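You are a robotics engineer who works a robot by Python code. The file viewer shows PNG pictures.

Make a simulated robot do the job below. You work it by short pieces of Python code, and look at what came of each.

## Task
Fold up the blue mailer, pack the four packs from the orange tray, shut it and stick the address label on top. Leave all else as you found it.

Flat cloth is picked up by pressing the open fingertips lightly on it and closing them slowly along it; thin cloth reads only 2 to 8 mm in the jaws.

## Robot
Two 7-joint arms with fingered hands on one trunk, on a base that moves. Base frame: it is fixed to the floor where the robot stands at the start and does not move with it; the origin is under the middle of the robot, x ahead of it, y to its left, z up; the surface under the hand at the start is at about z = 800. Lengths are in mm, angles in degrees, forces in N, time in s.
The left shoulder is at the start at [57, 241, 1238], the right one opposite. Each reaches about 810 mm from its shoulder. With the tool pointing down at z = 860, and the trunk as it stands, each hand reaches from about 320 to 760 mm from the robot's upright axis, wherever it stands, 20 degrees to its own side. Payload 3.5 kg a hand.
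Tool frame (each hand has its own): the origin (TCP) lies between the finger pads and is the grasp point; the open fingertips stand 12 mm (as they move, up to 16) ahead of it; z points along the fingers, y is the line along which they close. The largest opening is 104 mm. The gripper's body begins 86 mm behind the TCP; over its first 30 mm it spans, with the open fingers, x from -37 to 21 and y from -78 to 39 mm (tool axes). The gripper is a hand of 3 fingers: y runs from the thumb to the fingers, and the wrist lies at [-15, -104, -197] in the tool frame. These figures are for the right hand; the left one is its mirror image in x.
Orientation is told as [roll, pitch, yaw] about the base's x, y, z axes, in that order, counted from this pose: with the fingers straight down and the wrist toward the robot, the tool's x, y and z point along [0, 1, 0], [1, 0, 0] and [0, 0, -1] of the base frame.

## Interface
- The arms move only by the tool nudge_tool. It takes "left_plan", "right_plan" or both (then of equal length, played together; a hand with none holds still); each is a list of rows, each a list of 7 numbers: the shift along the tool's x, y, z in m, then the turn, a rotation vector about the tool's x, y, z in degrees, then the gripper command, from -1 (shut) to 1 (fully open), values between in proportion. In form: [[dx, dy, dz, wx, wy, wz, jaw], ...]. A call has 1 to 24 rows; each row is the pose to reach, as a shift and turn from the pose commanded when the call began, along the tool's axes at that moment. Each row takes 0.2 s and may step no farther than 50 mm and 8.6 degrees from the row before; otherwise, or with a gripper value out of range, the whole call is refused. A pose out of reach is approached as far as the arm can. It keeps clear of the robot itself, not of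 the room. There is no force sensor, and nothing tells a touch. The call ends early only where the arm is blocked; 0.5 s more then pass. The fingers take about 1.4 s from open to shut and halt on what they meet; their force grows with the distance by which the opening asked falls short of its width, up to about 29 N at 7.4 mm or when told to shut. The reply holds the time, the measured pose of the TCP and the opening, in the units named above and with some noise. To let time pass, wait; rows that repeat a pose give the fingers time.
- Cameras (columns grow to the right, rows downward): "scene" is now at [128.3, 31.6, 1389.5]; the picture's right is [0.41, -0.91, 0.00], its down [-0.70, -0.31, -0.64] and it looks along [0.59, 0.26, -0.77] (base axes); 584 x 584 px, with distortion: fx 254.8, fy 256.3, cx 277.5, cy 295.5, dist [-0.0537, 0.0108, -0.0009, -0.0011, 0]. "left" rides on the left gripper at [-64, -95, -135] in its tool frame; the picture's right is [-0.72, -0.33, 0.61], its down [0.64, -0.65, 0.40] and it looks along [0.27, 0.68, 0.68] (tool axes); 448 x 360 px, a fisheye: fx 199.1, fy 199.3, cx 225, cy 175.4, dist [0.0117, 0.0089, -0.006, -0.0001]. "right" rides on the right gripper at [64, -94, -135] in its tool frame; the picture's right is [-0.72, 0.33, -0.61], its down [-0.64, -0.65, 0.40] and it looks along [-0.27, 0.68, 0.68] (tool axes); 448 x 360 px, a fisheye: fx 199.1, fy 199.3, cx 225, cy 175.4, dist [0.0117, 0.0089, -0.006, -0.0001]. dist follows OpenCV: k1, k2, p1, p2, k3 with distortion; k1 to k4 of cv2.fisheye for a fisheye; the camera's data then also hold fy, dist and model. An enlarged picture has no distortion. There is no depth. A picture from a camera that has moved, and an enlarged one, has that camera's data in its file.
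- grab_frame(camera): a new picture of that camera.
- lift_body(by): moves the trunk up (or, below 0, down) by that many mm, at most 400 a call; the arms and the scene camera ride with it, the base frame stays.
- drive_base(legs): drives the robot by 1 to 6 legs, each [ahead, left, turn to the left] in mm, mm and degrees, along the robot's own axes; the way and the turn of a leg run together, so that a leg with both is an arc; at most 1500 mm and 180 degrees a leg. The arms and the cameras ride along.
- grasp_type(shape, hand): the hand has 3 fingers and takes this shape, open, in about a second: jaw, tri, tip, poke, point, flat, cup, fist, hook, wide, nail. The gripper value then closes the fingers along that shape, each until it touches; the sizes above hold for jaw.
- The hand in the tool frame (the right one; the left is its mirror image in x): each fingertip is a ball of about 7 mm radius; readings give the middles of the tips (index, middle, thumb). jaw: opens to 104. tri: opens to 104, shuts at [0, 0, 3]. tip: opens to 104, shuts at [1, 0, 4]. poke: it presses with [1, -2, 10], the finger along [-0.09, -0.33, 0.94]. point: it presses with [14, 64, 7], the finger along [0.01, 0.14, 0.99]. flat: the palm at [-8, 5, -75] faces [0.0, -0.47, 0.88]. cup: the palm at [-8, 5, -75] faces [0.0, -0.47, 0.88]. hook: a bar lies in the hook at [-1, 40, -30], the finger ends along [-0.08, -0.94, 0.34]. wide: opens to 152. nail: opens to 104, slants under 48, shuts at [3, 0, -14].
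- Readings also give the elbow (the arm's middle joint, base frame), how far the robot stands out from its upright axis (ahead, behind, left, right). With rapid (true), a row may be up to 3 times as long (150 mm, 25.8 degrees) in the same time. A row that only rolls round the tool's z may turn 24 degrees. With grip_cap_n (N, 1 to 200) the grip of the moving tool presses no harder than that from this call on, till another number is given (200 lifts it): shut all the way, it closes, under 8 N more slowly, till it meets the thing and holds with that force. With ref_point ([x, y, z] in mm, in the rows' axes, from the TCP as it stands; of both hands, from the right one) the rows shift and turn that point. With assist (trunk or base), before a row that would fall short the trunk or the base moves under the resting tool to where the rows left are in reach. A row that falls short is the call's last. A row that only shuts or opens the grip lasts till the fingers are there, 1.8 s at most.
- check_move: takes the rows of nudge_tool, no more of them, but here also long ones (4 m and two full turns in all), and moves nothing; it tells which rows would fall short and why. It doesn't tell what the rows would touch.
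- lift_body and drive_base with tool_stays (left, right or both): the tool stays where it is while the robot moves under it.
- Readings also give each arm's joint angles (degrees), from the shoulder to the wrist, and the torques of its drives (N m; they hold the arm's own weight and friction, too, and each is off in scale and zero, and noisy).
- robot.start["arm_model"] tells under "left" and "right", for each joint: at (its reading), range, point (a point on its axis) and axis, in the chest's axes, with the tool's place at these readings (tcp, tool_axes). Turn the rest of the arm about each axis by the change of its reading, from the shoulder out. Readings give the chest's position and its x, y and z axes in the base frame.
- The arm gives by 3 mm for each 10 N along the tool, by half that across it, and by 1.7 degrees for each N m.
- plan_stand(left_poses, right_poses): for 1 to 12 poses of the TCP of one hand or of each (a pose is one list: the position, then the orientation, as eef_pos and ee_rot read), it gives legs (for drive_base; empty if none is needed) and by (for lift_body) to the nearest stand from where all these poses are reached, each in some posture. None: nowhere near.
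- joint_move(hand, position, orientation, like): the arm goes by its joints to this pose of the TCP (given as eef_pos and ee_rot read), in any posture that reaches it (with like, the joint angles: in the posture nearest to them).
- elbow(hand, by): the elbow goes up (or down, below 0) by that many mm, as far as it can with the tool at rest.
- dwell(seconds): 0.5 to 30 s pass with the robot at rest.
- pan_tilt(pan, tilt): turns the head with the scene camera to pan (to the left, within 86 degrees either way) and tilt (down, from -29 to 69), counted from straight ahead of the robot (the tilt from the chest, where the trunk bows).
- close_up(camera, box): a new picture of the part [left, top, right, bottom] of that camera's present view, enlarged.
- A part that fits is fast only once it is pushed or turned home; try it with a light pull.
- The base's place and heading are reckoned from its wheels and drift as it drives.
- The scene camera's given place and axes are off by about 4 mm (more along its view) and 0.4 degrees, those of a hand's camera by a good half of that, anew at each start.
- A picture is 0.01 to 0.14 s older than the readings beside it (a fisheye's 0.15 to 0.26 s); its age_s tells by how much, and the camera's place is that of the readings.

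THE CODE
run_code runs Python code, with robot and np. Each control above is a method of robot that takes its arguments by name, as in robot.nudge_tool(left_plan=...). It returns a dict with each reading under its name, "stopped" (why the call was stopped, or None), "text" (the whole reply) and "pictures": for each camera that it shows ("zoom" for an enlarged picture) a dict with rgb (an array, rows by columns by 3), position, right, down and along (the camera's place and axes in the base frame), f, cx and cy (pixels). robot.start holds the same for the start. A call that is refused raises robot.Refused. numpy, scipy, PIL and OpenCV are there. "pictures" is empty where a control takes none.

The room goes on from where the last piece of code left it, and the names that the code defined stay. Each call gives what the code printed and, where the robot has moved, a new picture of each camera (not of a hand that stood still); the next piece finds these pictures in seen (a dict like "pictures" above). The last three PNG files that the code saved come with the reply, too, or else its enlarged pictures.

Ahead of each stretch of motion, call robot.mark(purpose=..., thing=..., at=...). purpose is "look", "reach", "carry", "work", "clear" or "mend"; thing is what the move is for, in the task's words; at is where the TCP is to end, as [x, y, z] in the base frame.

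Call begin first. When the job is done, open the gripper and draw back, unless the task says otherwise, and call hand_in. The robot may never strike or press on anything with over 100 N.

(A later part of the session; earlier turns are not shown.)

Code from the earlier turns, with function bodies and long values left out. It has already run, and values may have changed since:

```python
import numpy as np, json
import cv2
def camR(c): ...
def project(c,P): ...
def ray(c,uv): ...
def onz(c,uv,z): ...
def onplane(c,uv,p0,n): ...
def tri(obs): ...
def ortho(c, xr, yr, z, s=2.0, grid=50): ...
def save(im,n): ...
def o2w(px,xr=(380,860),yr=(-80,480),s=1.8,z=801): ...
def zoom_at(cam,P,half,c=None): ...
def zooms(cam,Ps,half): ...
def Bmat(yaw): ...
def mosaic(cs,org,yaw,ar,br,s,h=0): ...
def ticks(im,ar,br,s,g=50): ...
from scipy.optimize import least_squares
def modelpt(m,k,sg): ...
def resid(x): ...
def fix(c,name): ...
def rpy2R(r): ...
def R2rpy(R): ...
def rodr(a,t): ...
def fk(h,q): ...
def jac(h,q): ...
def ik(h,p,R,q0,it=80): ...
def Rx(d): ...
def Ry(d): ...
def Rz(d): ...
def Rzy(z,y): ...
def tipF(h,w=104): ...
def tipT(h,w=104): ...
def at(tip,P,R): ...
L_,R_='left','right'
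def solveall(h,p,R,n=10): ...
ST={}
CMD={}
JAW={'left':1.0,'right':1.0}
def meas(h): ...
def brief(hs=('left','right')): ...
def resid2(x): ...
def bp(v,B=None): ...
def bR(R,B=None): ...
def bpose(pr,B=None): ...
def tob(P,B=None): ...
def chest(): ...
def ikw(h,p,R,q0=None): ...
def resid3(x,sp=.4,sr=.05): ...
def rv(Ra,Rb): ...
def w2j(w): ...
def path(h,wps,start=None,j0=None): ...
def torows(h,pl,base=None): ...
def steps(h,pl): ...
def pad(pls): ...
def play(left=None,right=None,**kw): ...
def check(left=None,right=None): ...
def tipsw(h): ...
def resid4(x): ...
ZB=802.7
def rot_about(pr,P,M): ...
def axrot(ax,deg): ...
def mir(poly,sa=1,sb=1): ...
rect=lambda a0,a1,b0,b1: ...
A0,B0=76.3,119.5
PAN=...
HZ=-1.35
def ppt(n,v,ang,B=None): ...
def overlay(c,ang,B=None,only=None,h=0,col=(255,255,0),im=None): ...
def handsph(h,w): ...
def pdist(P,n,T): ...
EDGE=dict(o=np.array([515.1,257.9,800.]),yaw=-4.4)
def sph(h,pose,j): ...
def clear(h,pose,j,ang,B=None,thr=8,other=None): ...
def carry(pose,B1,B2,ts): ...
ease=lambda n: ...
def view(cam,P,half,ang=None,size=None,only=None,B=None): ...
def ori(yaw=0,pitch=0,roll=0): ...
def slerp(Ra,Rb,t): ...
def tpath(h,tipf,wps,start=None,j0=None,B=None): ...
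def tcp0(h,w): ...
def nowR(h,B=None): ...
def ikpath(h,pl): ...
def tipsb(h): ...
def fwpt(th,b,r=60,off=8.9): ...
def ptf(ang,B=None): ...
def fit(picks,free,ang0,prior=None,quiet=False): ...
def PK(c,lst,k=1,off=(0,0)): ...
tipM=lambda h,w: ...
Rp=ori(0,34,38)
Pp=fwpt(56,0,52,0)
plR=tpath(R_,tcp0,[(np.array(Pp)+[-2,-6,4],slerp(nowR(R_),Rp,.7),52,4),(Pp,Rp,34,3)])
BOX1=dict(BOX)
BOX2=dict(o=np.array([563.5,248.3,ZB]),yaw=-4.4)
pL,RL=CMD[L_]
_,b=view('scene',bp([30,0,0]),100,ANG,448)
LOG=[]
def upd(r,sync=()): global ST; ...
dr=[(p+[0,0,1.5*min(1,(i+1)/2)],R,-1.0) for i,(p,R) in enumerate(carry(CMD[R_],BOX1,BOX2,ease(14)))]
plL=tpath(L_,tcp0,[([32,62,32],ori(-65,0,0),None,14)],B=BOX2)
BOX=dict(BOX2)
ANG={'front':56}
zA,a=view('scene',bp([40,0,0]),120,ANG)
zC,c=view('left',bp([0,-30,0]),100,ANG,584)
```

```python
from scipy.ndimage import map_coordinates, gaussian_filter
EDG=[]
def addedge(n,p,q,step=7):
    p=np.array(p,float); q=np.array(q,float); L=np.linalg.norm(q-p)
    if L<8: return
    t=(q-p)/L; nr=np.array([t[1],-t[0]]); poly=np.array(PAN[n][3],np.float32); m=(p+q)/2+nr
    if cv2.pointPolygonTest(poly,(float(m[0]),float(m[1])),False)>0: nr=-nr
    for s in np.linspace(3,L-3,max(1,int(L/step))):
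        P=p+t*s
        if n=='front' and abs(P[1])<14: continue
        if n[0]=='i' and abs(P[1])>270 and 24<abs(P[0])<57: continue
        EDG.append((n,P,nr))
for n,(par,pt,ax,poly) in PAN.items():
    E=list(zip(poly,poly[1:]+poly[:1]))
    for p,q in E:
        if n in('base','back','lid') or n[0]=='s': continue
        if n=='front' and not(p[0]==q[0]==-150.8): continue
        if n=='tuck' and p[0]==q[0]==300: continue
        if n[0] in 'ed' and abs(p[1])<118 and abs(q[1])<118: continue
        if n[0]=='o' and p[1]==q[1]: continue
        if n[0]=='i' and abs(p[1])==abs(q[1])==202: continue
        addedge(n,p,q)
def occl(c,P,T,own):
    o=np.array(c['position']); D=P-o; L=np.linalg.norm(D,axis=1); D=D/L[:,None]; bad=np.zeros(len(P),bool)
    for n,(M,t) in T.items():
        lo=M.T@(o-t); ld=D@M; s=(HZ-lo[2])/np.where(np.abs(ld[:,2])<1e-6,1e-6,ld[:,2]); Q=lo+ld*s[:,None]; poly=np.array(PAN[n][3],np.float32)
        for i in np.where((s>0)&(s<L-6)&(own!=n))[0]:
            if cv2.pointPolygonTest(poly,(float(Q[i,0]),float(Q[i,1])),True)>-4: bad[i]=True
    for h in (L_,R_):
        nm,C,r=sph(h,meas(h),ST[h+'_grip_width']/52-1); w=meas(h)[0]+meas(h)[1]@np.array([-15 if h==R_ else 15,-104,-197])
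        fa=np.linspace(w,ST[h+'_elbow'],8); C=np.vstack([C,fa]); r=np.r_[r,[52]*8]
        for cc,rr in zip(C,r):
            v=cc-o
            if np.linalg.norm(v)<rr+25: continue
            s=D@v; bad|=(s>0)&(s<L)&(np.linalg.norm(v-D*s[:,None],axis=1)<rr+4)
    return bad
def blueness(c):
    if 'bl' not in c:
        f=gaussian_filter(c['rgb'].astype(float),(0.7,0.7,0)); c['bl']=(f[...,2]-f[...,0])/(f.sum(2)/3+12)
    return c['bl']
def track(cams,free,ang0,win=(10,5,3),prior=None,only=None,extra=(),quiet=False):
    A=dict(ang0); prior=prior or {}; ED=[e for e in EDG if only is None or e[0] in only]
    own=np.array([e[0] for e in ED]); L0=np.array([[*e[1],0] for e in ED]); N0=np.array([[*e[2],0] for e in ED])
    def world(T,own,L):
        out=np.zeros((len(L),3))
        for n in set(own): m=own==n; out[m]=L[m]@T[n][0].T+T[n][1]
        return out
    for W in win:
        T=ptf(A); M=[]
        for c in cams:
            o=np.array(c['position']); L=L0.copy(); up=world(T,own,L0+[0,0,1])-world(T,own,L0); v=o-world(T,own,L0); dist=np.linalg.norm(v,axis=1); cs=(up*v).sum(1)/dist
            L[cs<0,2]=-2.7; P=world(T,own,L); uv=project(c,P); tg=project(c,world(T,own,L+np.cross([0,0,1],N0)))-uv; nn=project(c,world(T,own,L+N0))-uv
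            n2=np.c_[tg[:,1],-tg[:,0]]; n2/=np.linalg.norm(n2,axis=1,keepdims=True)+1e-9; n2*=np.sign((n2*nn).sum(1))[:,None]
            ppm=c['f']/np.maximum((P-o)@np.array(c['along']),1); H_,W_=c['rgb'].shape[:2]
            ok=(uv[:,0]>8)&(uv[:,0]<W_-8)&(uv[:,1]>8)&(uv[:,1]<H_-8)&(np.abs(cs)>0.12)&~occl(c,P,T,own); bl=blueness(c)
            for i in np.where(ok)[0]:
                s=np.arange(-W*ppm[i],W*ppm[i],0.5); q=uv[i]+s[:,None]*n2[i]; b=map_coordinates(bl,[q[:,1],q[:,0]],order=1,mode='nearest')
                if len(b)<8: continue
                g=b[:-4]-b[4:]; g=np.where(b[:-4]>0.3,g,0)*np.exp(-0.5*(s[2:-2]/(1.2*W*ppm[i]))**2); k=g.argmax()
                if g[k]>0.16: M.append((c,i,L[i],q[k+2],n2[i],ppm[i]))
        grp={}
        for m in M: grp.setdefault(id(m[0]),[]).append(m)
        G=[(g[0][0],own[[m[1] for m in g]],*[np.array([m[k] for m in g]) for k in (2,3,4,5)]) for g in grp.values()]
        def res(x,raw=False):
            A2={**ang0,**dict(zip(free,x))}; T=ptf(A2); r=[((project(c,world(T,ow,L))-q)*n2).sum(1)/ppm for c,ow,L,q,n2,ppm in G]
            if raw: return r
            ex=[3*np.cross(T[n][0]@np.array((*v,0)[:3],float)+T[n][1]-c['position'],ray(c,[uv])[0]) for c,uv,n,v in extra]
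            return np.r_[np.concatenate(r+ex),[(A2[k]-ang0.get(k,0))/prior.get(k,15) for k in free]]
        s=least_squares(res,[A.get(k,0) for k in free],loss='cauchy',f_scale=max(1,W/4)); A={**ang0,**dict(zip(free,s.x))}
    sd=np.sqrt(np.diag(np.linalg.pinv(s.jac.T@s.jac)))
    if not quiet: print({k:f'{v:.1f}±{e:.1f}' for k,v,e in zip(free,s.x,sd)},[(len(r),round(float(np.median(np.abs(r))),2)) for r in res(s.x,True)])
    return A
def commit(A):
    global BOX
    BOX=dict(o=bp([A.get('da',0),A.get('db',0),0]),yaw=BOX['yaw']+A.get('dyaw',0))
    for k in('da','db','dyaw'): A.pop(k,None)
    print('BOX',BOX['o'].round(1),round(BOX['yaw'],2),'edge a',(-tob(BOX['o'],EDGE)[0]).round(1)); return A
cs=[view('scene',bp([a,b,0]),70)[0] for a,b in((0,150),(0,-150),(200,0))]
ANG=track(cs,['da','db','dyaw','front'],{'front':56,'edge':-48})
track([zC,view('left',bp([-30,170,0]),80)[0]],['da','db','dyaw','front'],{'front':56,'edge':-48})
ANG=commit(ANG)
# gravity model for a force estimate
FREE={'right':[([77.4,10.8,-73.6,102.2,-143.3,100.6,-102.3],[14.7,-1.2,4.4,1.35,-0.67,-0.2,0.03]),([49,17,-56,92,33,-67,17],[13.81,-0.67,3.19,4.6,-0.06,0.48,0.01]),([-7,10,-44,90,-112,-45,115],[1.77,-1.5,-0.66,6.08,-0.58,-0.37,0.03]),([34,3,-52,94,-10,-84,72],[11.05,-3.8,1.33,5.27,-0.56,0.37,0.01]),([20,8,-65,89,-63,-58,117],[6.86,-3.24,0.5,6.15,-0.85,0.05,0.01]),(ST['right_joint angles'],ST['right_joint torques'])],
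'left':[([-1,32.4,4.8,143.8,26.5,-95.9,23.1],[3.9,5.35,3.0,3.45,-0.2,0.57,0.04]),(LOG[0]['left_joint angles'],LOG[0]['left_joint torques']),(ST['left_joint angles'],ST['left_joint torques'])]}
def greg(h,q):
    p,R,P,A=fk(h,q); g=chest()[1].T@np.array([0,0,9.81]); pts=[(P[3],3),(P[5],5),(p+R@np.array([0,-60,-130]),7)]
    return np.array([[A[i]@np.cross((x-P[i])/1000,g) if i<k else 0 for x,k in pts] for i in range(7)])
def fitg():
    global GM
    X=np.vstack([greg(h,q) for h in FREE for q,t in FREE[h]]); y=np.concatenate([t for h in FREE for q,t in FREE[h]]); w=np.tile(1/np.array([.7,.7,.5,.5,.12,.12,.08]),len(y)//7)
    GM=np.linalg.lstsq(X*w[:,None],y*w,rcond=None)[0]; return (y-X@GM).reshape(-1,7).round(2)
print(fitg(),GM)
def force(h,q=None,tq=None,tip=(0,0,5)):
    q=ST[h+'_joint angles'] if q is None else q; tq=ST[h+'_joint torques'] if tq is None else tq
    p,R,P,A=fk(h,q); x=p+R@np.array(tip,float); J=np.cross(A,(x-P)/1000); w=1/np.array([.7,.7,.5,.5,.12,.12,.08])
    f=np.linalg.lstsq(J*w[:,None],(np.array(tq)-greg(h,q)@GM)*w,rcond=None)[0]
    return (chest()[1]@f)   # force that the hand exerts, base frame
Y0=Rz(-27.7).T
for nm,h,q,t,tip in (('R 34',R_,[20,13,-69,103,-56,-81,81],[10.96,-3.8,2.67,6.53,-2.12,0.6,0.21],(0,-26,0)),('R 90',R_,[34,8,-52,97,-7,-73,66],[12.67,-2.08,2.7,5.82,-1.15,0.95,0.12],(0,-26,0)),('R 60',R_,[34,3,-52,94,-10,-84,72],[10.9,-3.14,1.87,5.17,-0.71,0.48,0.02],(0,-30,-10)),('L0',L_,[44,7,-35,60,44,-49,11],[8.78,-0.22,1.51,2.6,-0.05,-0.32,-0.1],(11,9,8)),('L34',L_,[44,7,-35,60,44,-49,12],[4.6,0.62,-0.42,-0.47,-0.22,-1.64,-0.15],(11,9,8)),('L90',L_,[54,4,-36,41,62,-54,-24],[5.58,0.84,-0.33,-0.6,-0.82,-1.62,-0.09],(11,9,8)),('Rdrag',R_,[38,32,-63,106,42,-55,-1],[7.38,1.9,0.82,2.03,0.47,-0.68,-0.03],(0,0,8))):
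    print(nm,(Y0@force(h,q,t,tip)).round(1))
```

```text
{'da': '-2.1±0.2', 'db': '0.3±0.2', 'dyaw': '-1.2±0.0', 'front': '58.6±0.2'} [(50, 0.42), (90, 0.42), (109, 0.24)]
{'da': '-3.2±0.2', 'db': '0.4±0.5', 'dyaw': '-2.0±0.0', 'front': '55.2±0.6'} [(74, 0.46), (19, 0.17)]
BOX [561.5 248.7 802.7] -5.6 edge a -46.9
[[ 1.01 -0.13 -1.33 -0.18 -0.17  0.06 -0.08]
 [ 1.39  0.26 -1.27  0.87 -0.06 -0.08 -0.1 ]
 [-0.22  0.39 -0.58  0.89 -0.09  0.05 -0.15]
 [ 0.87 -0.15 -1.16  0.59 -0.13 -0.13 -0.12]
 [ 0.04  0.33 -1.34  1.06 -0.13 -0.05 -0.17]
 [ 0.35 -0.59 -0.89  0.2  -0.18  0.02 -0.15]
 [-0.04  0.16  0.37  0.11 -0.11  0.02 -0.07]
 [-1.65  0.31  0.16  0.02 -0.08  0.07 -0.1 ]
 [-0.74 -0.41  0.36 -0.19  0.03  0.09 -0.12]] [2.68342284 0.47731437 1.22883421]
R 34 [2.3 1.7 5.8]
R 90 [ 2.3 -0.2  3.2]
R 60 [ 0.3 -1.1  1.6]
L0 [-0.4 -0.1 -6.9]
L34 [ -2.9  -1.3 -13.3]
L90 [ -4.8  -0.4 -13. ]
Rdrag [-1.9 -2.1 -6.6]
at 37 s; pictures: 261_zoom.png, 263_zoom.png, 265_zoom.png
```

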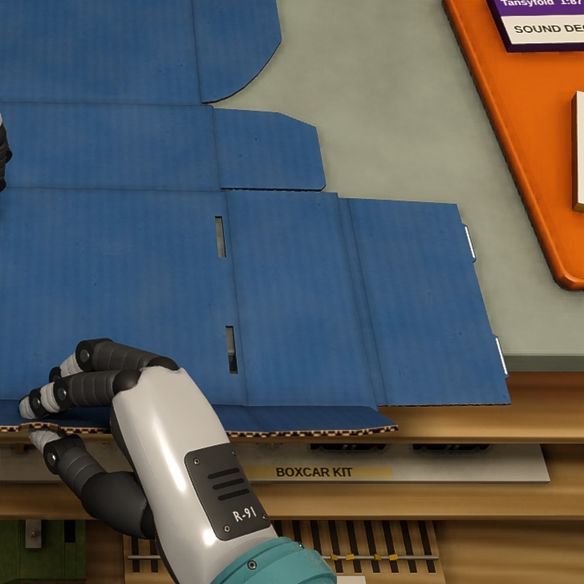

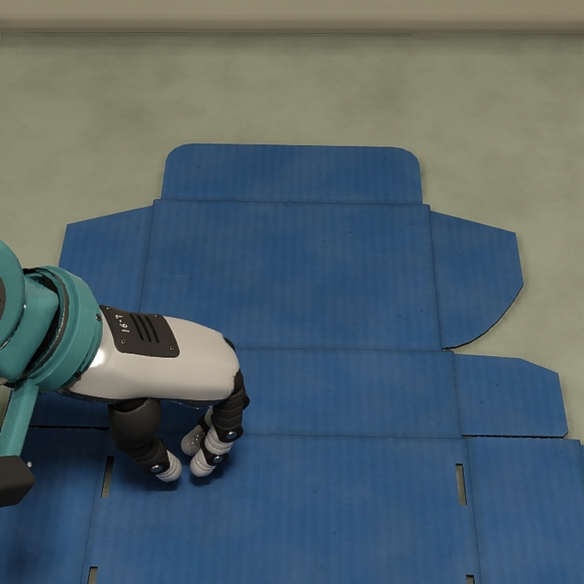

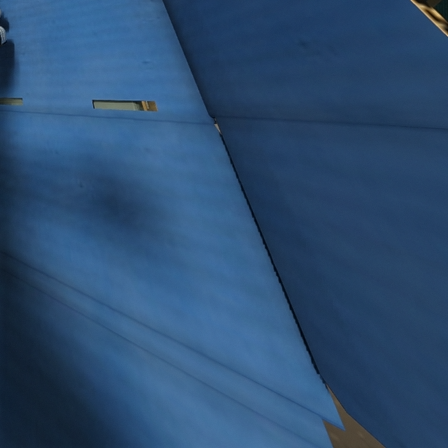

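```python
def fb(h,tip=(0,0,5)): return (Rz(BOX['yaw']).T@force(h,tip=tip)).round(1)
def state():
    for h in (L_,R_):
        p,R=meas(h); print(h,'tcp',tob(p).round(1),'err',(tob(p)-tob(CMD[h][0])).round(1),'w',ST[h+'_grip_width'],'F',fb(h),'tips',[tob(t).round().astype(int).tolist() for t in tipsw(h)],'q',np.round(ST[h+'_joint angles']).astype(int).tolist())
    print('t',ST['t'],ST['stopped'])
def nopic(): save(np.zeros((8,8,3),np.uint8),'n.png')
plL=tpath(L_,tcp0,[([34,62,14],None,None,2),([34,62,4],None,None,2)])
p,R=CMD[R_]; op=[(p,R,w2j(14)),(p,R,w2j(30))]
seq=[(62,-8,ori(4,28,33),2),(85,-22,ori(10,18,26),3),(110,-32,ori(15,8,20),3),(135,-36,ori(18,0,16),3)]
plR=op+tpath(R_,tipT,[(fwpt(t,b,58),R,None,n) for t,b,R,n in seq],start=(p,R),j0=w2j(30))
ths=np.interp(np.arange(1,14),np.cumsum([2]+[s[3] for s in seq]),[57]+[s[0] for s in seq])
l=(plL[-1][0]+[0,0,7],*plL[-1][1:])
for i,(p,R,j) in enumerate(plR): print(i,clear(R_,(p,R),j,{'front':ths[i]},None,6,l),clear(L_,l[:2],l[2],{'front':ths[i]},None,0))
print(clear(L_,l[:2],l[2],{'front':165},None,10),clear(R_,bpose(at(tipT(R_,30),fwpt(162,-36,58),ori(18,0,16))),w2j(30),{'front':162},None,10,l))
check(plL,plR); nopic()
```

```text
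0 ['front:thTip 4'] []
1 [] []
2 [] []
3 ['front:thTip 1'] []
4 ['front:thTip 1'] []
5 ['front:thTip 1'] []
6 ['front:thTip 1'] []
7 ['front:thTip 1'] []
8 ['front:thTip 0'] []
9 ['front:thTip 0'] []
10 ['front:thTip 1'] []
11 ['front:thTip 1'] []
12 ['front:thTip 0'] []
['base:idxTip 0', 'table:idxTip 3'] ['front:thTip 0']
left steps [10.2  0. ] 13
right steps [10.2  4.1] 13
every row is in reach
left fingertips at the last pose, as now bent (base frame): [[599.0, 296.0, 803.0], [615.0, 302.0, 803.0], [598.0, 315.0, 804.0]]
right fingertips at the last pose, as now bent (base frame): [[542.0, 228.0, 849.0], [546.0, 212.0, 847.0], [532.0, 220.0, 850.0]]
at 37 s; pictures: scene, n.png
```

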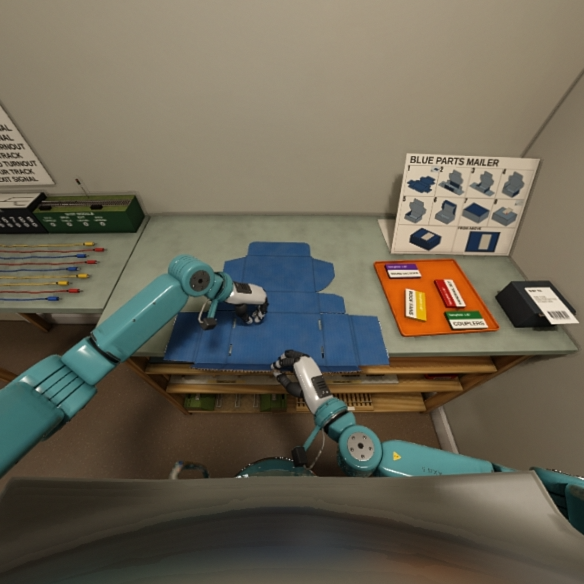

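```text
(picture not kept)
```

```python
robot.mark(purpose="work",thing="front wall of the blue mailer",at=plR[-1][0].tolist())
play(plL,plR); state()
zs=[view('scene',bp([a,b,20]),70)[0] for a,b in((0,150),(0,-150),(200,0))]
ANG=track(zs,['da','db','dyaw','front'],{'front':133,'edge':-47})
zA,a=view('scene',bp([0,0,0]),100,ANG); save(a,'a.png')
```

```text
left tcp [36.2 61.2 11.3] err [ 2.2 -0.8  7.3] w 5.5 F [ -1.1   0.5 -12.9] tips [[35, 51, 8], [50, 58, 7], [32, 69, 10]] q [40, 20, -47, 84, 55, -62, -29]
right tcp [-21.2 -28.6  50.9] err [-1.2  0.9  3. ] w 30.9 F [ 5.7 -1.  -4.9] tips [[-2, -16, 49], [3, -30, 44], [-43, -35, 48]] q [52, 34, -79, 112, 25, -59, 71]
t 40.5 None
{'da': '7.4±0.2', 'db': '-4.0±0.2', 'dyaw': '3.0±0.0', 'front': '125.2±0.4'} [(60, 0.22), (37, 0.37), (108, 0.29)]
at 40 s; pictures: scene, right, left, a.png
```

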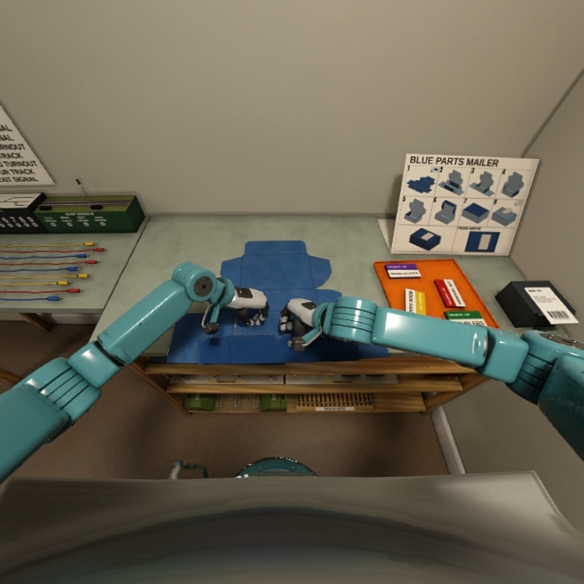

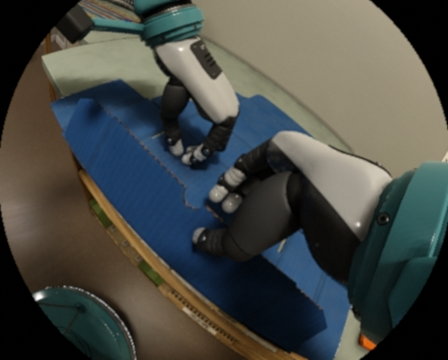

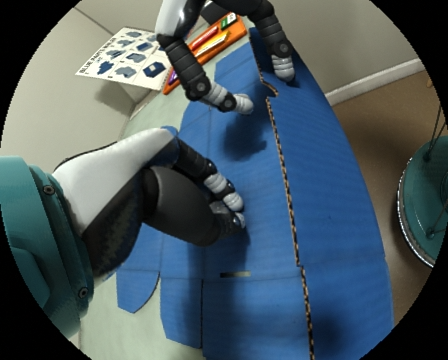

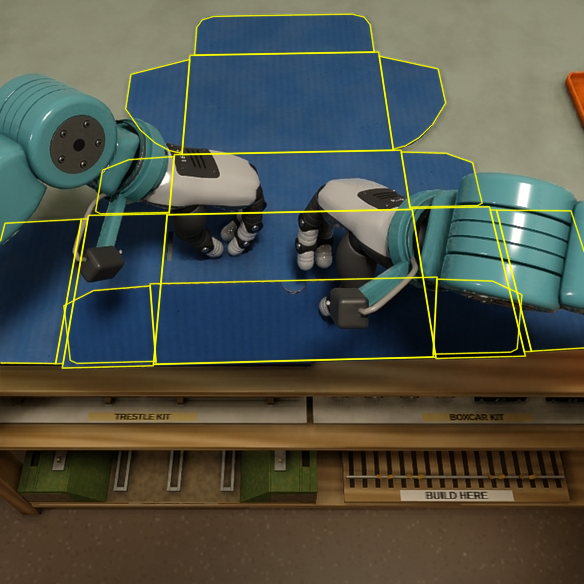

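```python
ANG=commit(ANG)
print(ST['right_joint torques'])
for i in range(2):
    upd(robot.dwell(seconds=3)); print(ST['right_joint torques'],fb(R_,(0,-16,5)),fb(L_))
state()
zs=[view('scene',bp([a,b,20]),70)[0] for a,b in((0,150),(0,-150),(200,0))]
ANG=track(zs,['da','db','dyaw','front'],ANG); nopic()
```

```text
BOX [568.4 244.  802.7] -2.59 edge a -54.2
[11.99, 1.9, 4.3, 0.89, -1.2, -0.21, -0.16]
[10.88, 0.68, 3.72, 1.66, -0.85, 0.26, -0.03] [ 4.5  1.5 -6.2] [  1.   -1.5 -14.4]
[10.96, 0.82, 3.36, 2.1, -0.67, 0.07, -0.07] [ 2.7  0.  -4.7] [  0.4  -0.4 -13.9]
left tcp [31.8 63.8 11. ] err [ 1.8 -0.7  7. ] w 2.4 F [  0.4  -0.4 -13.9] tips [[29, 57, 8], [45, 60, 8], [29, 69, 10]] q [40, 20, -47, 84, 55, -62, -29]
right tcp [-28.3 -23.2  50.3] err [0.4 0.9 2.4] w 29.8 F [ 3.   0.1 -4.6] tips [[-9, -11, 48], [-4, -26, 44], [-52, -28, 47]] q [52, 35, -79, 112, 25, -59, 71]
t 46.5 None
{'da': '1.1±0.2', 'db': '-0.7±0.3', 'dyaw': '0.3±0.0', 'front': '125.1±0.4'} [(59, 0.23), (40, 0.39), (108, 0.29)]
at 46 s; pictures: scene, left, n.png
```

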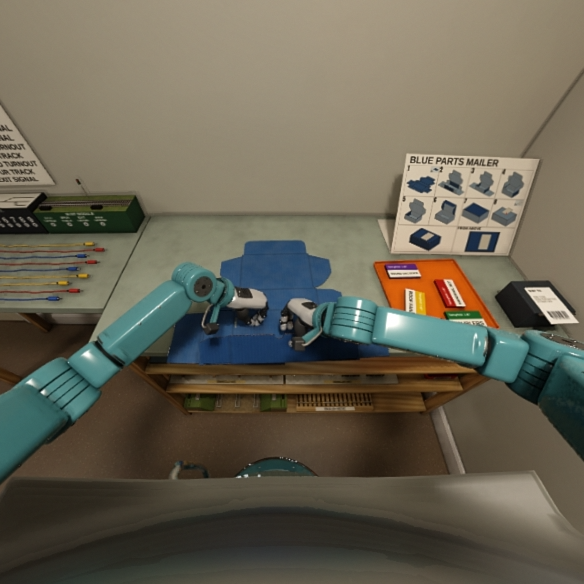

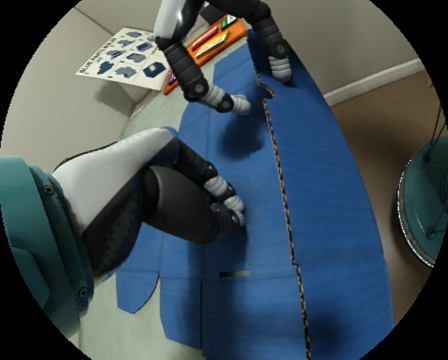

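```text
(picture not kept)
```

```python
ANG=commit(ANG)
p,R=CMD[R_]
play(None,path(R_,[(p+bR(np.eye(3))@[1.5,0,-6],R,None,3)])); state()
zs=[view('scene',bp([a,b,20]),70)[0] for a,b in((0,150),(0,-150),(200,0))]
ANG=track(zs,['da','db','dyaw','front'],ANG); nopic()
```

```text
BOX [569.5 243.3 802.7] -2.25 edge a -55.3
left tcp [31.1 64.3 11. ] err [ 1.8 -0.8  7. ] w 2.4 F [  0.3  -0.3 -13.7] tips [[28, 57, 8], [44, 61, 8], [29, 70, 10]] q [40, 20, -47, 84, 55, -62, -29]
right tcp [-28.6 -22.5  45.4] err [-0.2  0.7  3.5] w 29.8 F [ 4.4  2.  -8.2] tips [[-9, -11, 43], [-5, -25, 39], [-52, -28, 42]] q [52, 34, -79, 111, 24, -58, 71]
t 47.3 None
{'da': '-0.1±0.2', 'db': '-0.0±0.3', 'dyaw': '0.0±0.0', 'front': '130.0±0.5'} [(57, 0.23), (39, 0.37), (109, 0.3)]
at 47 s; pictures: scene, right, n.png
```

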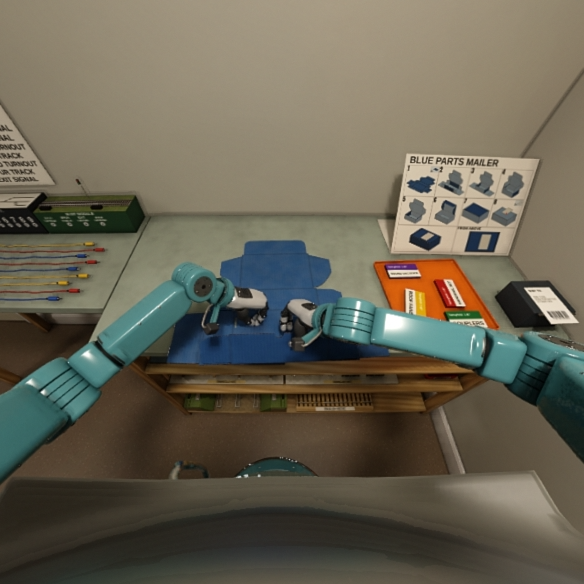

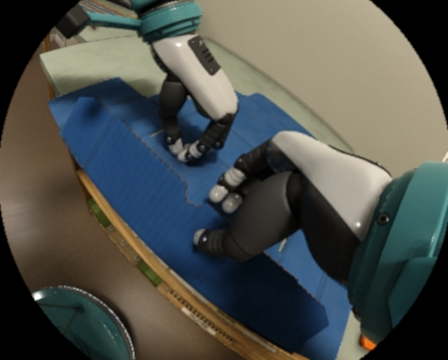

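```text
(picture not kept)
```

```python
ANG=commit(ANG)
Rr=nowR(R_)
plR=tpath(R_,tipT,[(fwpt(148,-28,53),Rr,None,2),(fwpt(165,-28,56),Rr,None,3)])
play(None,plR); state()
zs=[view('scene',bp([a,b,20]),70)[0] for a,b in((0,150),(0,-150),(200,0))]
ANG=track(zs,['da','db','dyaw','front'],{**ANG,'front':160})
zC,c=view('left',bp([-20,0,10]),80,ANG); save(c,'a.png')
```

```text
BOX [569.4 243.2 802.7] -2.24 edge a -55.3
left tcp [30.1 64.3 11.3] err [ 0.7 -0.8  7.3] w 2.4 F [ -3.2   0.7 -11.2] tips [[27, 57, 9], [43, 61, 8], [28, 70, 9]] q [40, 20, -47, 84, 55, -61, -29]
right tcp [ -5.4 -22.8  37.1] err [-2.8  0.  13.4] w 38.1 F [ 21.    8.6 -34.1] tips [[14, -11, 34], [18, -26, 30], [-41, -30, 35]] q [54, 32, -79, 104, 29, -54, 67]
t 48.8 None
{'da': '12.1±0.2', 'db': '3.7±0.4', 'dyaw': '4.6±0.1', 'front': '135.8±2.4'} [(28, 1.27), (40, 0.57), (88, 0.22)]
at 49 s; pictures: scene, right, a.png
```

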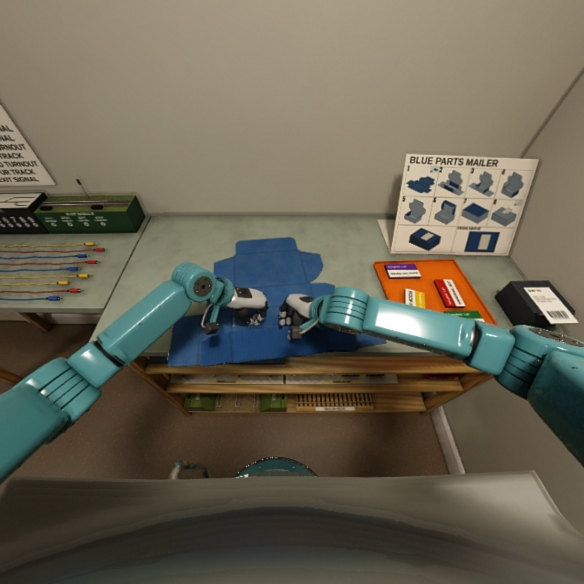

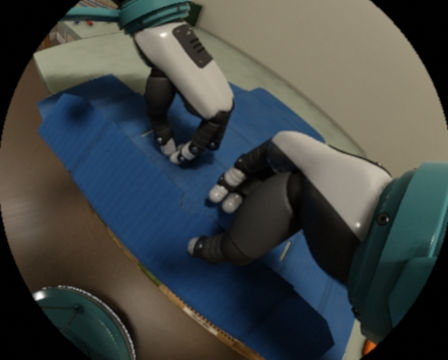

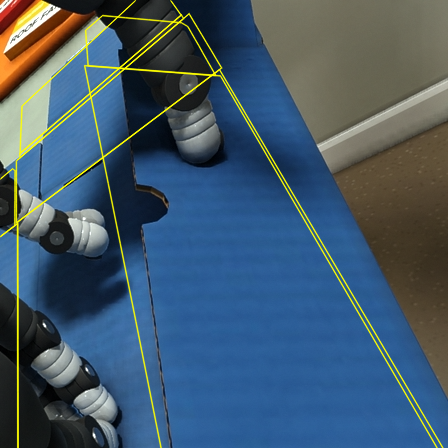

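```python
ANG=track(zs,['da','db','dyaw','front'],{**ANG,'front':135,'da':14,'dyaw':6}); ANG=commit(ANG)
ANG=track(zs,['da','db','dyaw','front'],ANG); ANG=commit(ANG)
print([tob(t).round(1) for t in tipsw(R_)])
robot.mark(purpose="clear",thing="front wall of the blue mailer",at=bp([-88,-25,55]).tolist())
plR=tpath(R_,tipT,[(fwpt(130,-28,54),Rr,36,2),(fwpt(95,-28,57),ori(12,3,16),50,3),([-128,-28,52],ori(5,8,16),76,4)])
play(None,plR); state()
zs=[view('scene',bp([a,b,20]),70)[0] for a,b in((0,150),(0,-150),(200,0))]
ANG=track(zs,['da','db','dyaw','front'],{**ANG,'front':72},win=(20,10,5,3))
zC,c=view('left',bp([-60,0,50]),80,ANG); zA,a=view('scene',bp([0,0,0]),100,ANG,448); save(np.hstack([a,c]),'a.png')
```

```text
{'da': '12.0±0.2', 'db': '3.8±0.4', 'dyaw': '4.6±0.1', 'front': '135.7±2.4'} [(26, 0.9), (39, 0.48), (87, 0.23)]
BOX [581.5 246.5 802.7] 2.34 edge a -67.1
{'da': '0.0±0.2', 'db': '0.1±0.4', 'dyaw': '-0.0±0.1', 'front': '134.0±3.2'} [(24, 1.01), (39, 0.5), (86, 0.23)]
BOX [581.6 246.6 802.7] 2.32 edge a -67.1
[array([  0.8, -14.9,  34.5]), array([  4.1, -29.8,  30.1]), array([-55.8, -29.1,  34.9])]
left tcp [25.6 57.9 11.1] err [ 3.4 -1.8  7.1] w 2.4 F [ -2.7  -1.2 -13.5] tips [[22, 50, 8], [38, 54, 7], [25, 65, 9]] q [40, 20, -47, 84, 55, -62, -29]
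right tcp [-83.3 -25.   60.3] err [-0.  -0.4  0.1] w 75.2 F [ 0.5  0.2 -1.2] tips [[-40, -15, 65], [-38, -30, 60], [-128, -28, 51]] q [42, 37, -78, 124, 4, -66, 82]
t 51.8 None
{'da': '9.9±0.1', 'db': '-1.6±0.2', 'dyaw': '4.2±0.0', 'front': '79.1±0.2'} [(47, 0.4), (68, 0.24), (101, 0.28)]
at 52 s; pictures: scene, right, a.png
```

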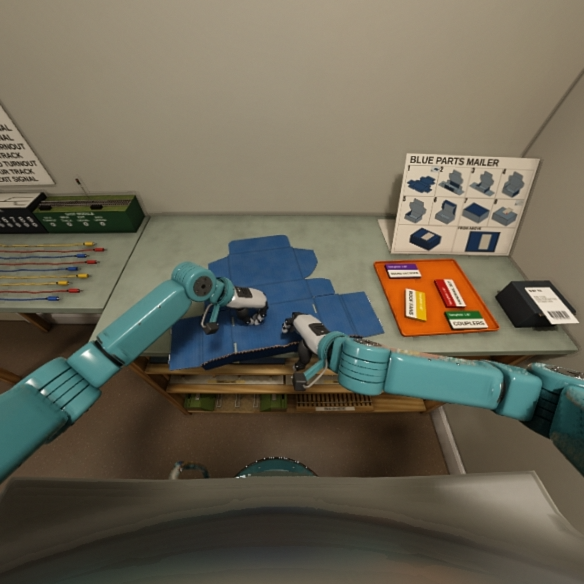

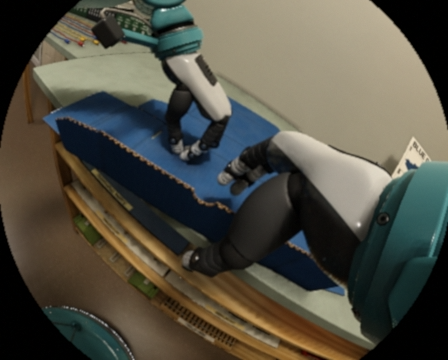

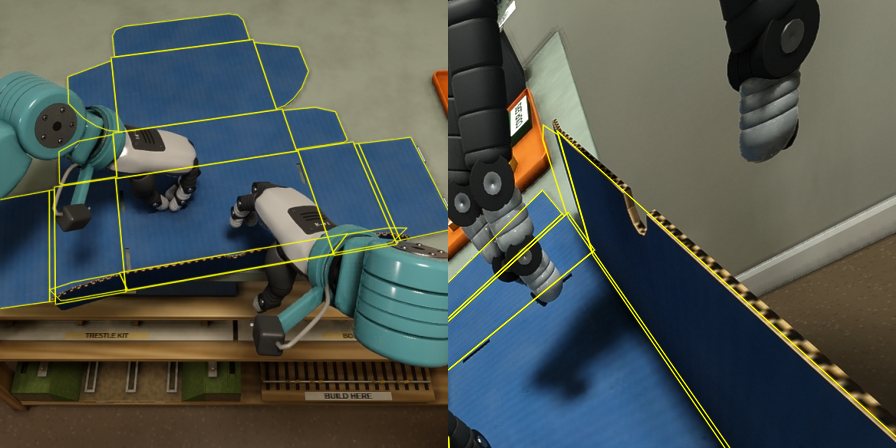

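```python
ANG=commit(ANG); ANG={'front':79}
BOX3=dict(o=np.array([567.5,248.,ZB]),yaw=-4.4)
def samples(n,step=8):
    poly=np.array(PAN[n][3],np.float32); lo=poly.min(0); hi=poly.max(0)
def mind(h,pose,j,ang,pans,B=None):
    nm,P,r=sph(h,pose,j); T=ptf(ang,B); return min((pdist(P,n,T)-r).min() for n in pans)
def onfloor(h,R,w,P):
    S=[s for s in handsph(h,w) if 'Tip' in s[0]]; k=int(np.argmin([(R@s[1])[2]-s[2] for s in S]))
    return np.array([P[0],P[1],S[k][2]])-R@S[k][1],R,S[k][0]
res=[]
for yaw in (20,40,60,80,100):
  for pit in (0,10,20,30,40):
    for lean in (0,10,20,30,40):
        R=Ry(-lean)@ori(yaw,pit); p,R,nm=onfloor(R_,R,4,(0,30)); pose=bpose((p,R),BOX3)
        df=mind(R_,pose,w2j(4),{'front':72},['front','eFR'],BOX3)
        if df<0 or mind(R_,pose,w2j(4),{},['base'],BOX3)<-0.5: continue
        th=100
        while th<150 and mind(R_,pose,w2j(4),{'back':th},['back','lid','dR','tuck','eBR'],BOX3)>0: th+=2
        res.append((th,round(df),yaw,pit,lean,nm))
for r_ in sorted(res,reverse=True)[:12]: print(r_)
nopic()
```

```text
BOX [591.5 245.4 802.7] 6.54 edge a -77.1
(132, 1, 80, 10, 40, 'thTip')
(130, 10, 80, 0, 40, 'idxTip')
(126, 16, 60, 0, 30, 'thTip')
(126, 6, 40, 0, 30, 'thTip')
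(124, 19, 60, 10, 20, 'thTip')
(124, 11, 80, 10, 30, 'thTip')
(124, 5, 40, 10, 20, 'thTip')
(124, 2, 40, 20, 10, 'thTip')
(124, 2, 20, 0, 30, 'thTip')
(124, 1, 20, 10, 20, 'thTip')
(122, 26, 80, 0, 30, 'idxTip')
(122, 12, 100, 0, 40, 'idxTip')
at 52 s; pictures: n.png
```

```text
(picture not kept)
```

```python
def Rsc(phi,slant,head): return Ry(-phi)@Rz(head)@Rzy([0,-np.cos(np.radians(slant)),-np.sin(np.radians(slant))],[0,0,-1])
B00=dict(o=np.zeros(3),yaw=0)
def contact_pose(h,R,w,pan,ang,ab,which=('idxTip','midTip'),side=-1,gap=0):
    """pose (box frame) with the given tips on the outer (side -1) or inner face of a panel at flat place ab"""
    M,t=ptf(ang,B00)[pan]; n=M[:,2]*side; P=M@np.array([*ab,-2.7 if side<0 else 0])+t
    S=[s for s in handsph(h,w) if s[0] in which]; mid=np.mean([s[1] for s in S],0); d=min(n@(R@(s[1]-mid))-s[2] for s in S)
    return P+n*(gap-d)-R@mid,R
def lidbend(th,ac): return min(th,56)*(ac-151.5)/(ac-A0)*1.07
SEQ=[(17,175,112,30,14,0,60),(40,174,112,50,10,-4,56),(65,173,110,72,6,-10,50),(90,171,108,92,2,-16,46),(112,168,106,102,0,-22,42),(135,165,104,108,0,-28,40)]
def lidpose(s):
    th,ac,bc,phi,sl,hd,w=s; A={'front':79,'back':th,'lid':lidbend(th,ac)}
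    return contact_pose(L_,Rsc(phi,sl,hd),w,'lid',A,(ac,bc)),w,A
Rh1=Ry(-25)@ori(80,4); Rh2=Ry(-38)@ori(80,4)
q=np.array([38,12,2,66,46,-81,93.])
for s in SEQ:
    pr,w,A=lidpose(s); pose=bpose(pr,BOX3); hp=bpose(onfloor(R_,Rh1 if s[0]<90 else Rh2,4,(0,25))[:2],BOX3)
    q,e,m=ikw(L_,*pose,q)
    print(s[0],clear(L_,pose,w2j(w),A,BOX3,8,(*hp,w2j(4))),'| R',clear(R_,hp,w2j(4),A,BOX3,3),round(e),round(m),q.round().astype(int).tolist())
Rent=Rsc(30,14,0)
for bb in (215,180,150,112):
    pose=bpose(at(tipF(L_,60),[172,bb,22],Rent),BOX3); print(bb,[clear(L_,pose,w2j(60),A,BOX3,8) for A in ({'front':79},{'front':79,'tilt':16,'edge':-52,'back':-5,'lid':-3})],ikw(L_,*pose,[38,12,2,66,46,-81,93.])[1:])
nopic()
```

```text
17 ['lid:idxTip 0', 'eBL:mid 8', 'dL:idx -3', 'table:mid 7'] | R ['base:idxTip 0', 'table:idxTip 3'] 0 36 [42, 13, -19, 55, 62, -60, 75]
40 ['lid:idxTip 0', 'dL:idxTip -0'] | R ['base:idxTip 0', 'table:idxTip 3'] 0 43 [32, 20, -21, 72, 73, -50, 60]
65 ['lid:midTip 0', 'dL:midTip -0'] | R ['base:idxTip 0', 'table:idxTip 3'] 0 45 [23, 22, -18, 82, 83, -42, 33]
90 ['back:midTip 7', 'lid:midTip 0', 'dL:midTip 0'] | R ['base:idxTip 0', 'table:idxTip 3'] 0 41 [13, 18, -10, 87, 91, -43, 3]
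112 ['back:midTip 5', 'lid:midTip 0', 'dL:midTip 0'] | R ['base:idxTip 0', 'table:idxTip 3'] 0 40 [7, 17, -8, 93, 92, -42, -11]
135 ['back:midTip 3', 'lid:midTip -0', 'dL:midTip 0'] | R ['base:idxTip 0', 'lid:wrist -44', 'tuck:wrist -54', 'dR:wrist -20', 'table:idxTip 3'] 0 39 [0, 16, -8, 97, 91, -38, -21]
215 [[], []] (np.float64(1.6148484036259848e-06), np.float64(41.99727750948353))
180 [[], []] (np.float64(1.763369522929744e-06), np.float64(40.094949888113575))
150 [[], []] (np.float64(1.8673460992853056e-06), np.float64(38.345866588599236))
112 [['dL:mid 6'], ['eBL:palm -4']] (np.float64(2.0044248605767145e-06), np.float64(36.02041537356239))
at 52 s; pictures: n.png
```

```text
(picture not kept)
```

```python
Rp=ori(0,11,28); Pp=fwpt(79,-4,52,0)
plR=tpath(R_,tcp0,[(Pp,Rp,30,4)]); plR+=[(*plR[-1][:2],-1.0)]
pL,RL=CMD[L_]
plL=path(L_,[(pL+[0,8,40],RL,None,4)]); plL+=[plL[-1]]
robot.mark(purpose="reach",thing="front wall of the blue mailer",at=plR[-1][0].tolist())
play(plL,plR)
BOX1=dict(BOX)
zs=[view('scene',bp([a,b,20]),70)[0] for a,b in((0,150),(0,-150),(200,0))]
A=track(zs,['da','db','dyaw','front'],{'front':79}); A=commit(A); BOX1=dict(BOX)
Bt=dict(o=BOX3['o'],yaw=BOX3['yaw']-0.5)
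dr=[(p+[0,0,1.0*min(1,(i+1)/2)],R,-1.0) for i,(p,R) in enumerate(carry(CMD[R_],BOX1,Bt,ease(8)))]
Ra=nowR(L_,BOX3); print(np.linalg.norm(rv(Ra,Rent)))
plL=tpath(L_,tipF,[([90,150,70],slerp(Ra,Rent,.35),25,6),([160,215,55],slerp(Ra,Rent,.75),50,6),([177,205,23],Rent,60,5)],B=BOX3)
for i,(p,R,j) in enumerate(plL): 
    c=clear(L_,(p,R),j,{'front':79},BOX3,15,dr[min(i,7)])
    if c: print(i,c)
check(plL,dr); ikpath(L_,plL); nopic()
```

```text
{'da': '0.2±0.1', 'db': '-0.5±0.2', 'dyaw': '0.1±0.0', 'front': '79.4±0.3'} [(53, 0.36), (78, 0.21), (99, 0.24)]
BOX [591.8 244.9 802.7] 6.63 edge a -77.4
142.63629422044903
16 ['table:mid 10']
left steps [20.3  9.5] 17
right steps [5.4 1.9] 17
every row is in reach
left fingertips at the last pose, as now bent (base frame): [[754.0, 431.0, 854.0], [739.0, 432.0, 845.0], [739.0, 428.0, 867.0]]
right fingertips at the last pose, as now bent (base frame): [[487.0, 258.0, 854.0], [487.0, 243.0, 847.0], [475.0, 253.0, 851.0]]
left ik worst err 0 min margin 43 end q [47, 24, -26, 47, 81, -61, 64]
at 55 s; pictures: scene, right, left, n.png
```

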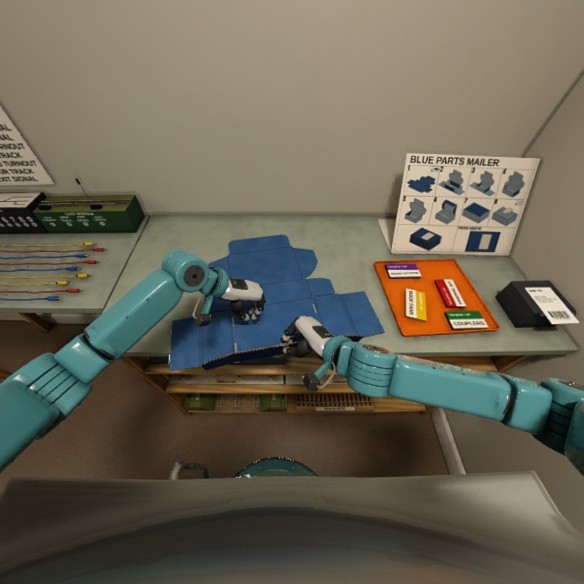

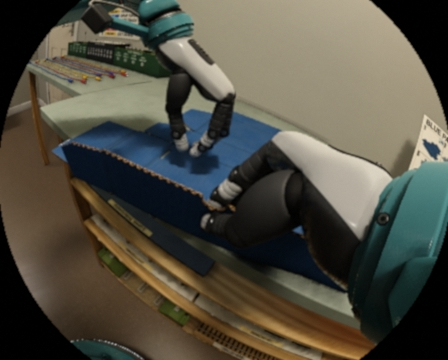

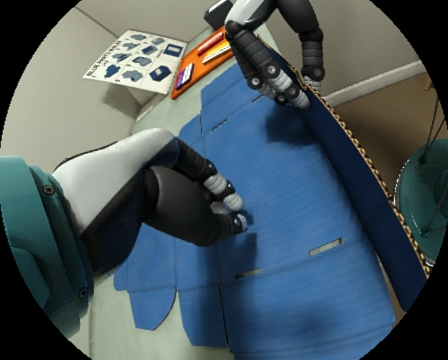

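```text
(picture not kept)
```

```python
plL=tpath(L_,tipF,[([90,150,70],slerp(Ra,Rent,.35),25,6),([160,215,55],slerp(Ra,Rent,.74),50,7),([177,205,23],Rent,60,5)],B=BOX3)
robot.mark(purpose="carry",thing="blue mailer",at=dr[-1][0].tolist())
play(plL,dr); BOX=dict(BOX3)
zs=[view('scene',bp([a,b,20]),70)[0] for a,b in((0,150),(0,-150),(200,0))]
A=track(zs,['da','db','dyaw','front'],{'front':79}); ANG=commit(A); state()
ar=(-90,10); br=(-340,340)
save(ticks(mosaic([view('scene',bp([-50,b,0]),50)[0] for b in(-280,-150,150,280)],BOX['o']-[0,0,2.7],BOX['yaw'],ar,br,2),ar,br,2),'a.png')
```

```text
{'da': '-1.7±0.1', 'db': '8.8±0.2', 'dyaw': '5.2±0.0', 'front': '79.5±0.2'} [(62, 0.32), (70, 0.29), (91, 0.29)]
BOX [566.5 256.9 802.7] 0.81 edge a -51.3
left tcp [180.4 173.9  56.3] err [ 1.3 -1.1  0.2] w 58.6 F [-0.3  0.7  0.1] tips [[204, 176, 27], [189, 178, 20], [161, 164, 88]] q [46, 20, -16, 47, 71, -65, 64]
right tcp [-85.4  -3.9  51.5] err [ 0.  -0.2  0.8] w 0.0 F [-0.2 -0.6  0.5] tips [[-82, 3, 51], [-80, -12, 45], [-93, -3, 48]] q [28, 33, -74, 124, -16, -64, 95]
t 59.0 None
at 59 s; pictures: scene, right, left, a.png
```

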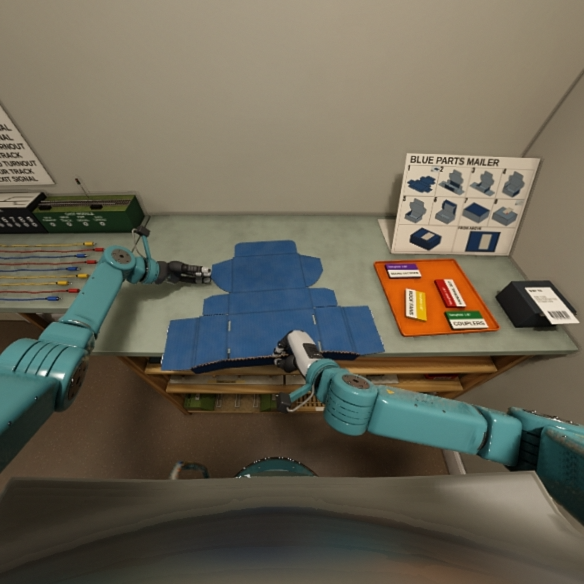

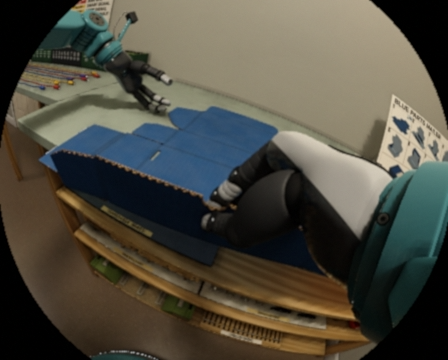

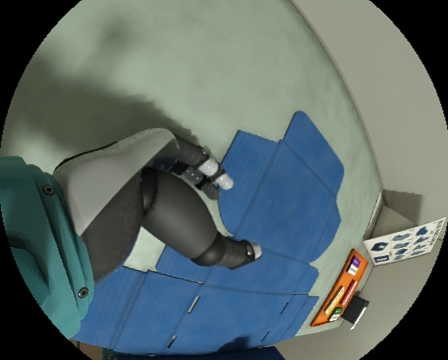

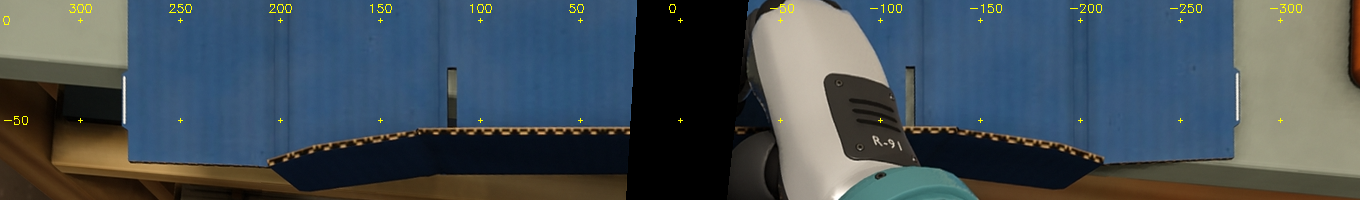

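```python
piv=bp([1.5,0,0],EDGE); axE=Rz(EDGE['yaw'])@np.array([0,1,0.])
p0,Rr0=CMD[R_]; p0=p0-[0,0,1.0]
plR=[(*rot_about((p0,Rr0),piv,axrot(axE,-16*t)),-1.0) for t in [0]+ease(7)]
plL=tpath(L_,tipF,[([180,203,23],Rent,60,4)])
print(tob(plR[-1][0]),tob(p0))
robot.mark(purpose="work",thing="blue mailer",at=plR[-1][0].tolist())
play(plL,plR); state()
zs=[view('scene',bp([a,b,30]),70)[0] for a,b in((0,150),(0,-150),(200,0))]
zC=view('left',bp([170,120,40]),100)[0]
A=track(zs+[zC],['da','db','dyaw','front','tilt','roll','back','lid'],{'front':79,'tilt':14,'edge':-48,'back':-5,'lid':-3},win=(20,10,5,3))
zA,a=view('scene',bp([60,0,0]),120,A,448); save(np.hstack([a,overlay(zC,A)]),'a.png')
```

```text
[-98.50094777  -2.5165809   38.02552478] [-85.46782872  -3.70491567  49.69461354]
left tcp [164.8 196.   57. ] err [ 1.  -1.5  0.9] w 58.8 F [-0.4  0.4 -0.4] tips [[188, 200, 28], [173, 201, 21], [147, 184, 89]] q [37, 24, -14, 60, 70, -63, 72]
right tcp [-98.4  -1.7  42.9] err [0.1 0.8 4.9] w 0.0 F [-1.  -0.3 -2.4] tips [[-95, 5, 44], [-91, -10, 38], [-105, -1, 38]] q [19, 33, -78, 118, -47, -58, 105]
t 60.9 None
{'da': '-0.9±0.1', 'db': '0.8±0.2', 'dyaw': '-0.1±0.0', 'front': '46.0±4.1', 'tilt': '10.4±0.2', 'roll': '-1.0±0.1', 'back': '-2.0±0.5', 'lid': '-0.7±0.4'} [(81, 0.34), (85, 0.36), (145, 0.8), (171, 0.67)]
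at 61 s; pictures: scene, right, left, a.png
```

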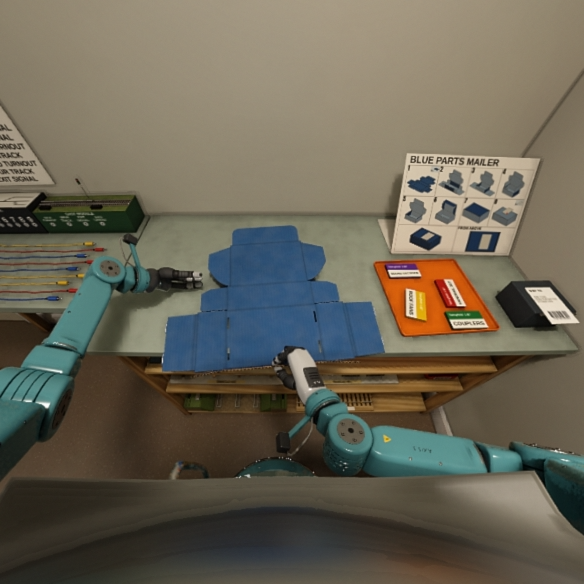

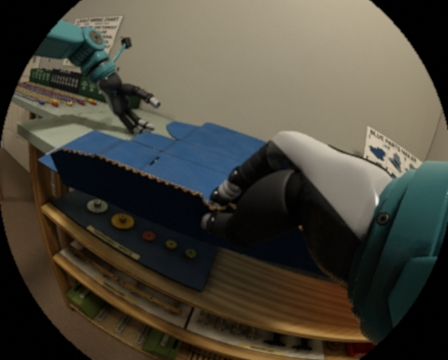

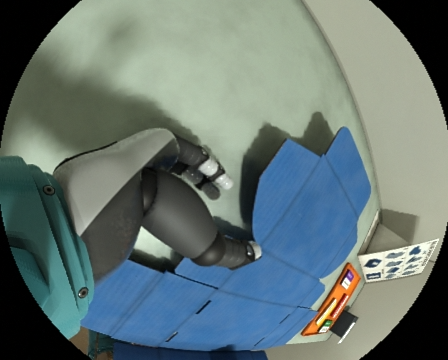

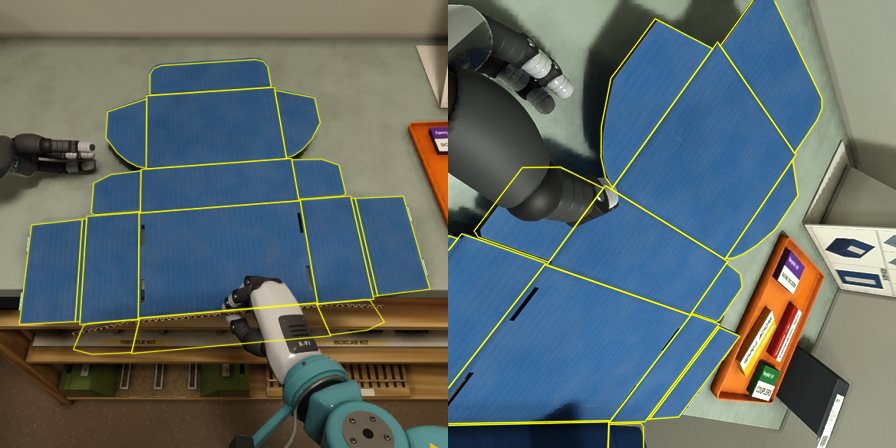

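```python
A['front']=79; ANG=commit(A)
plR=[(*rot_about((p0,Rr0),piv,axrot(axE,-t)),-1.0) for t in (18,20,20,20,20,20,20,18,15,13)]
plL=tpath(L_,tipF,[([180,190,20],Rent,60,2),([177,116,20],Rent,60,5)])
print(clear(L_,plL[-1][:2],plL[-1][2],{**ANG,'tilt':13.5},None,10),clear(L_,plL[-1][:2],plL[-1][2],{**ANG,'tilt':8},None,10))
robot.mark(purpose="reach",thing="back wall of the blue mailer",at=plL[-1][0].tolist())
play(plL,plR); state()
Ra=nowR(R_); hp=onfloor(R_,Rh1,4,(2,25)); print(hp[2],hp[0],np.linalg.norm(rv(Ra,Rh1)))
c0=tob(CMD[R_][0]); up=-Ra[:,2]
plR=[(*CMD[R_],w2j(22))]
plR+=tpath(R_,tcp0,[(c0+[-8,-5,38],slerp(Ra,Rh1,.15),24,3),([-50,10,88],slerp(Ra,Rh1,.55),8,5),(hp[0]+[-6,0,28],Rh1,4,6),(hp[0]+[0,0,-12],Rh1,4,5)],j0=w2j(22))
for i,(p,R,j) in enumerate(plR):
    c=clear(R_,(p,R),j,{'front':79,'tilt':7,'edge':-48},None,6,(*CMD[L_],JAW[L_]))
    if c: print(i,c)
check(None,plR)
zC,c=view('left',bp([170,120,30]),70); save(c,'a.png')
```

```text
BOX [565.6 257.8 802.7] 0.75 edge a -50.4
['eBL:palm 4', 'dL:idx 9', 'table:mid 7'] ['lid:idxTip -1', 'eBL:mid 10', 'dL:idx -9', 'table:mid 7']
left tcp [161.3 110.1  54.3] err [ 0.5 -0.3  1.2] w 59.1 F [-0.8  1.   0.4] tips [[185, 115, 25], [170, 115, 18], [143, 98, 86]] q [37, 18, -21, 64, 63, -58, 82]
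right tcp [-95.8  -3.4  43.1] err [-0.3  0.2  2.6] w 0.0 F [-2.1 -2.   0.7] tips [[-92, 3, 44], [-89, -11, 38], [-102, -2, 38]] q [20, 33, -77, 120, -41, -59, 102]
t 63.5 None
idxTip [ 4.6936145  14.87599313 11.4157588 ] 87.79418575168147
0 ['front:midTip 5']
1 ['front:idxTip 6']
5 ['front:thTip 2']
16 ['base:idxTip 6']
17 ['base:idxTip -2']
18 ['base:thTip -8', 'table:idxTip -1']
19 ['base:th -8', 'table:thTip -8']
right steps [17.6  7. ] 20
every row is in reach
right fingertips at the last pose, as now bent (base frame): [[568.0, 276.0, 797.0], [582.0, 276.0, 804.0], [571.0, 264.0, 800.0]]
at 63 s; pictures: scene, right, left, a.png
```

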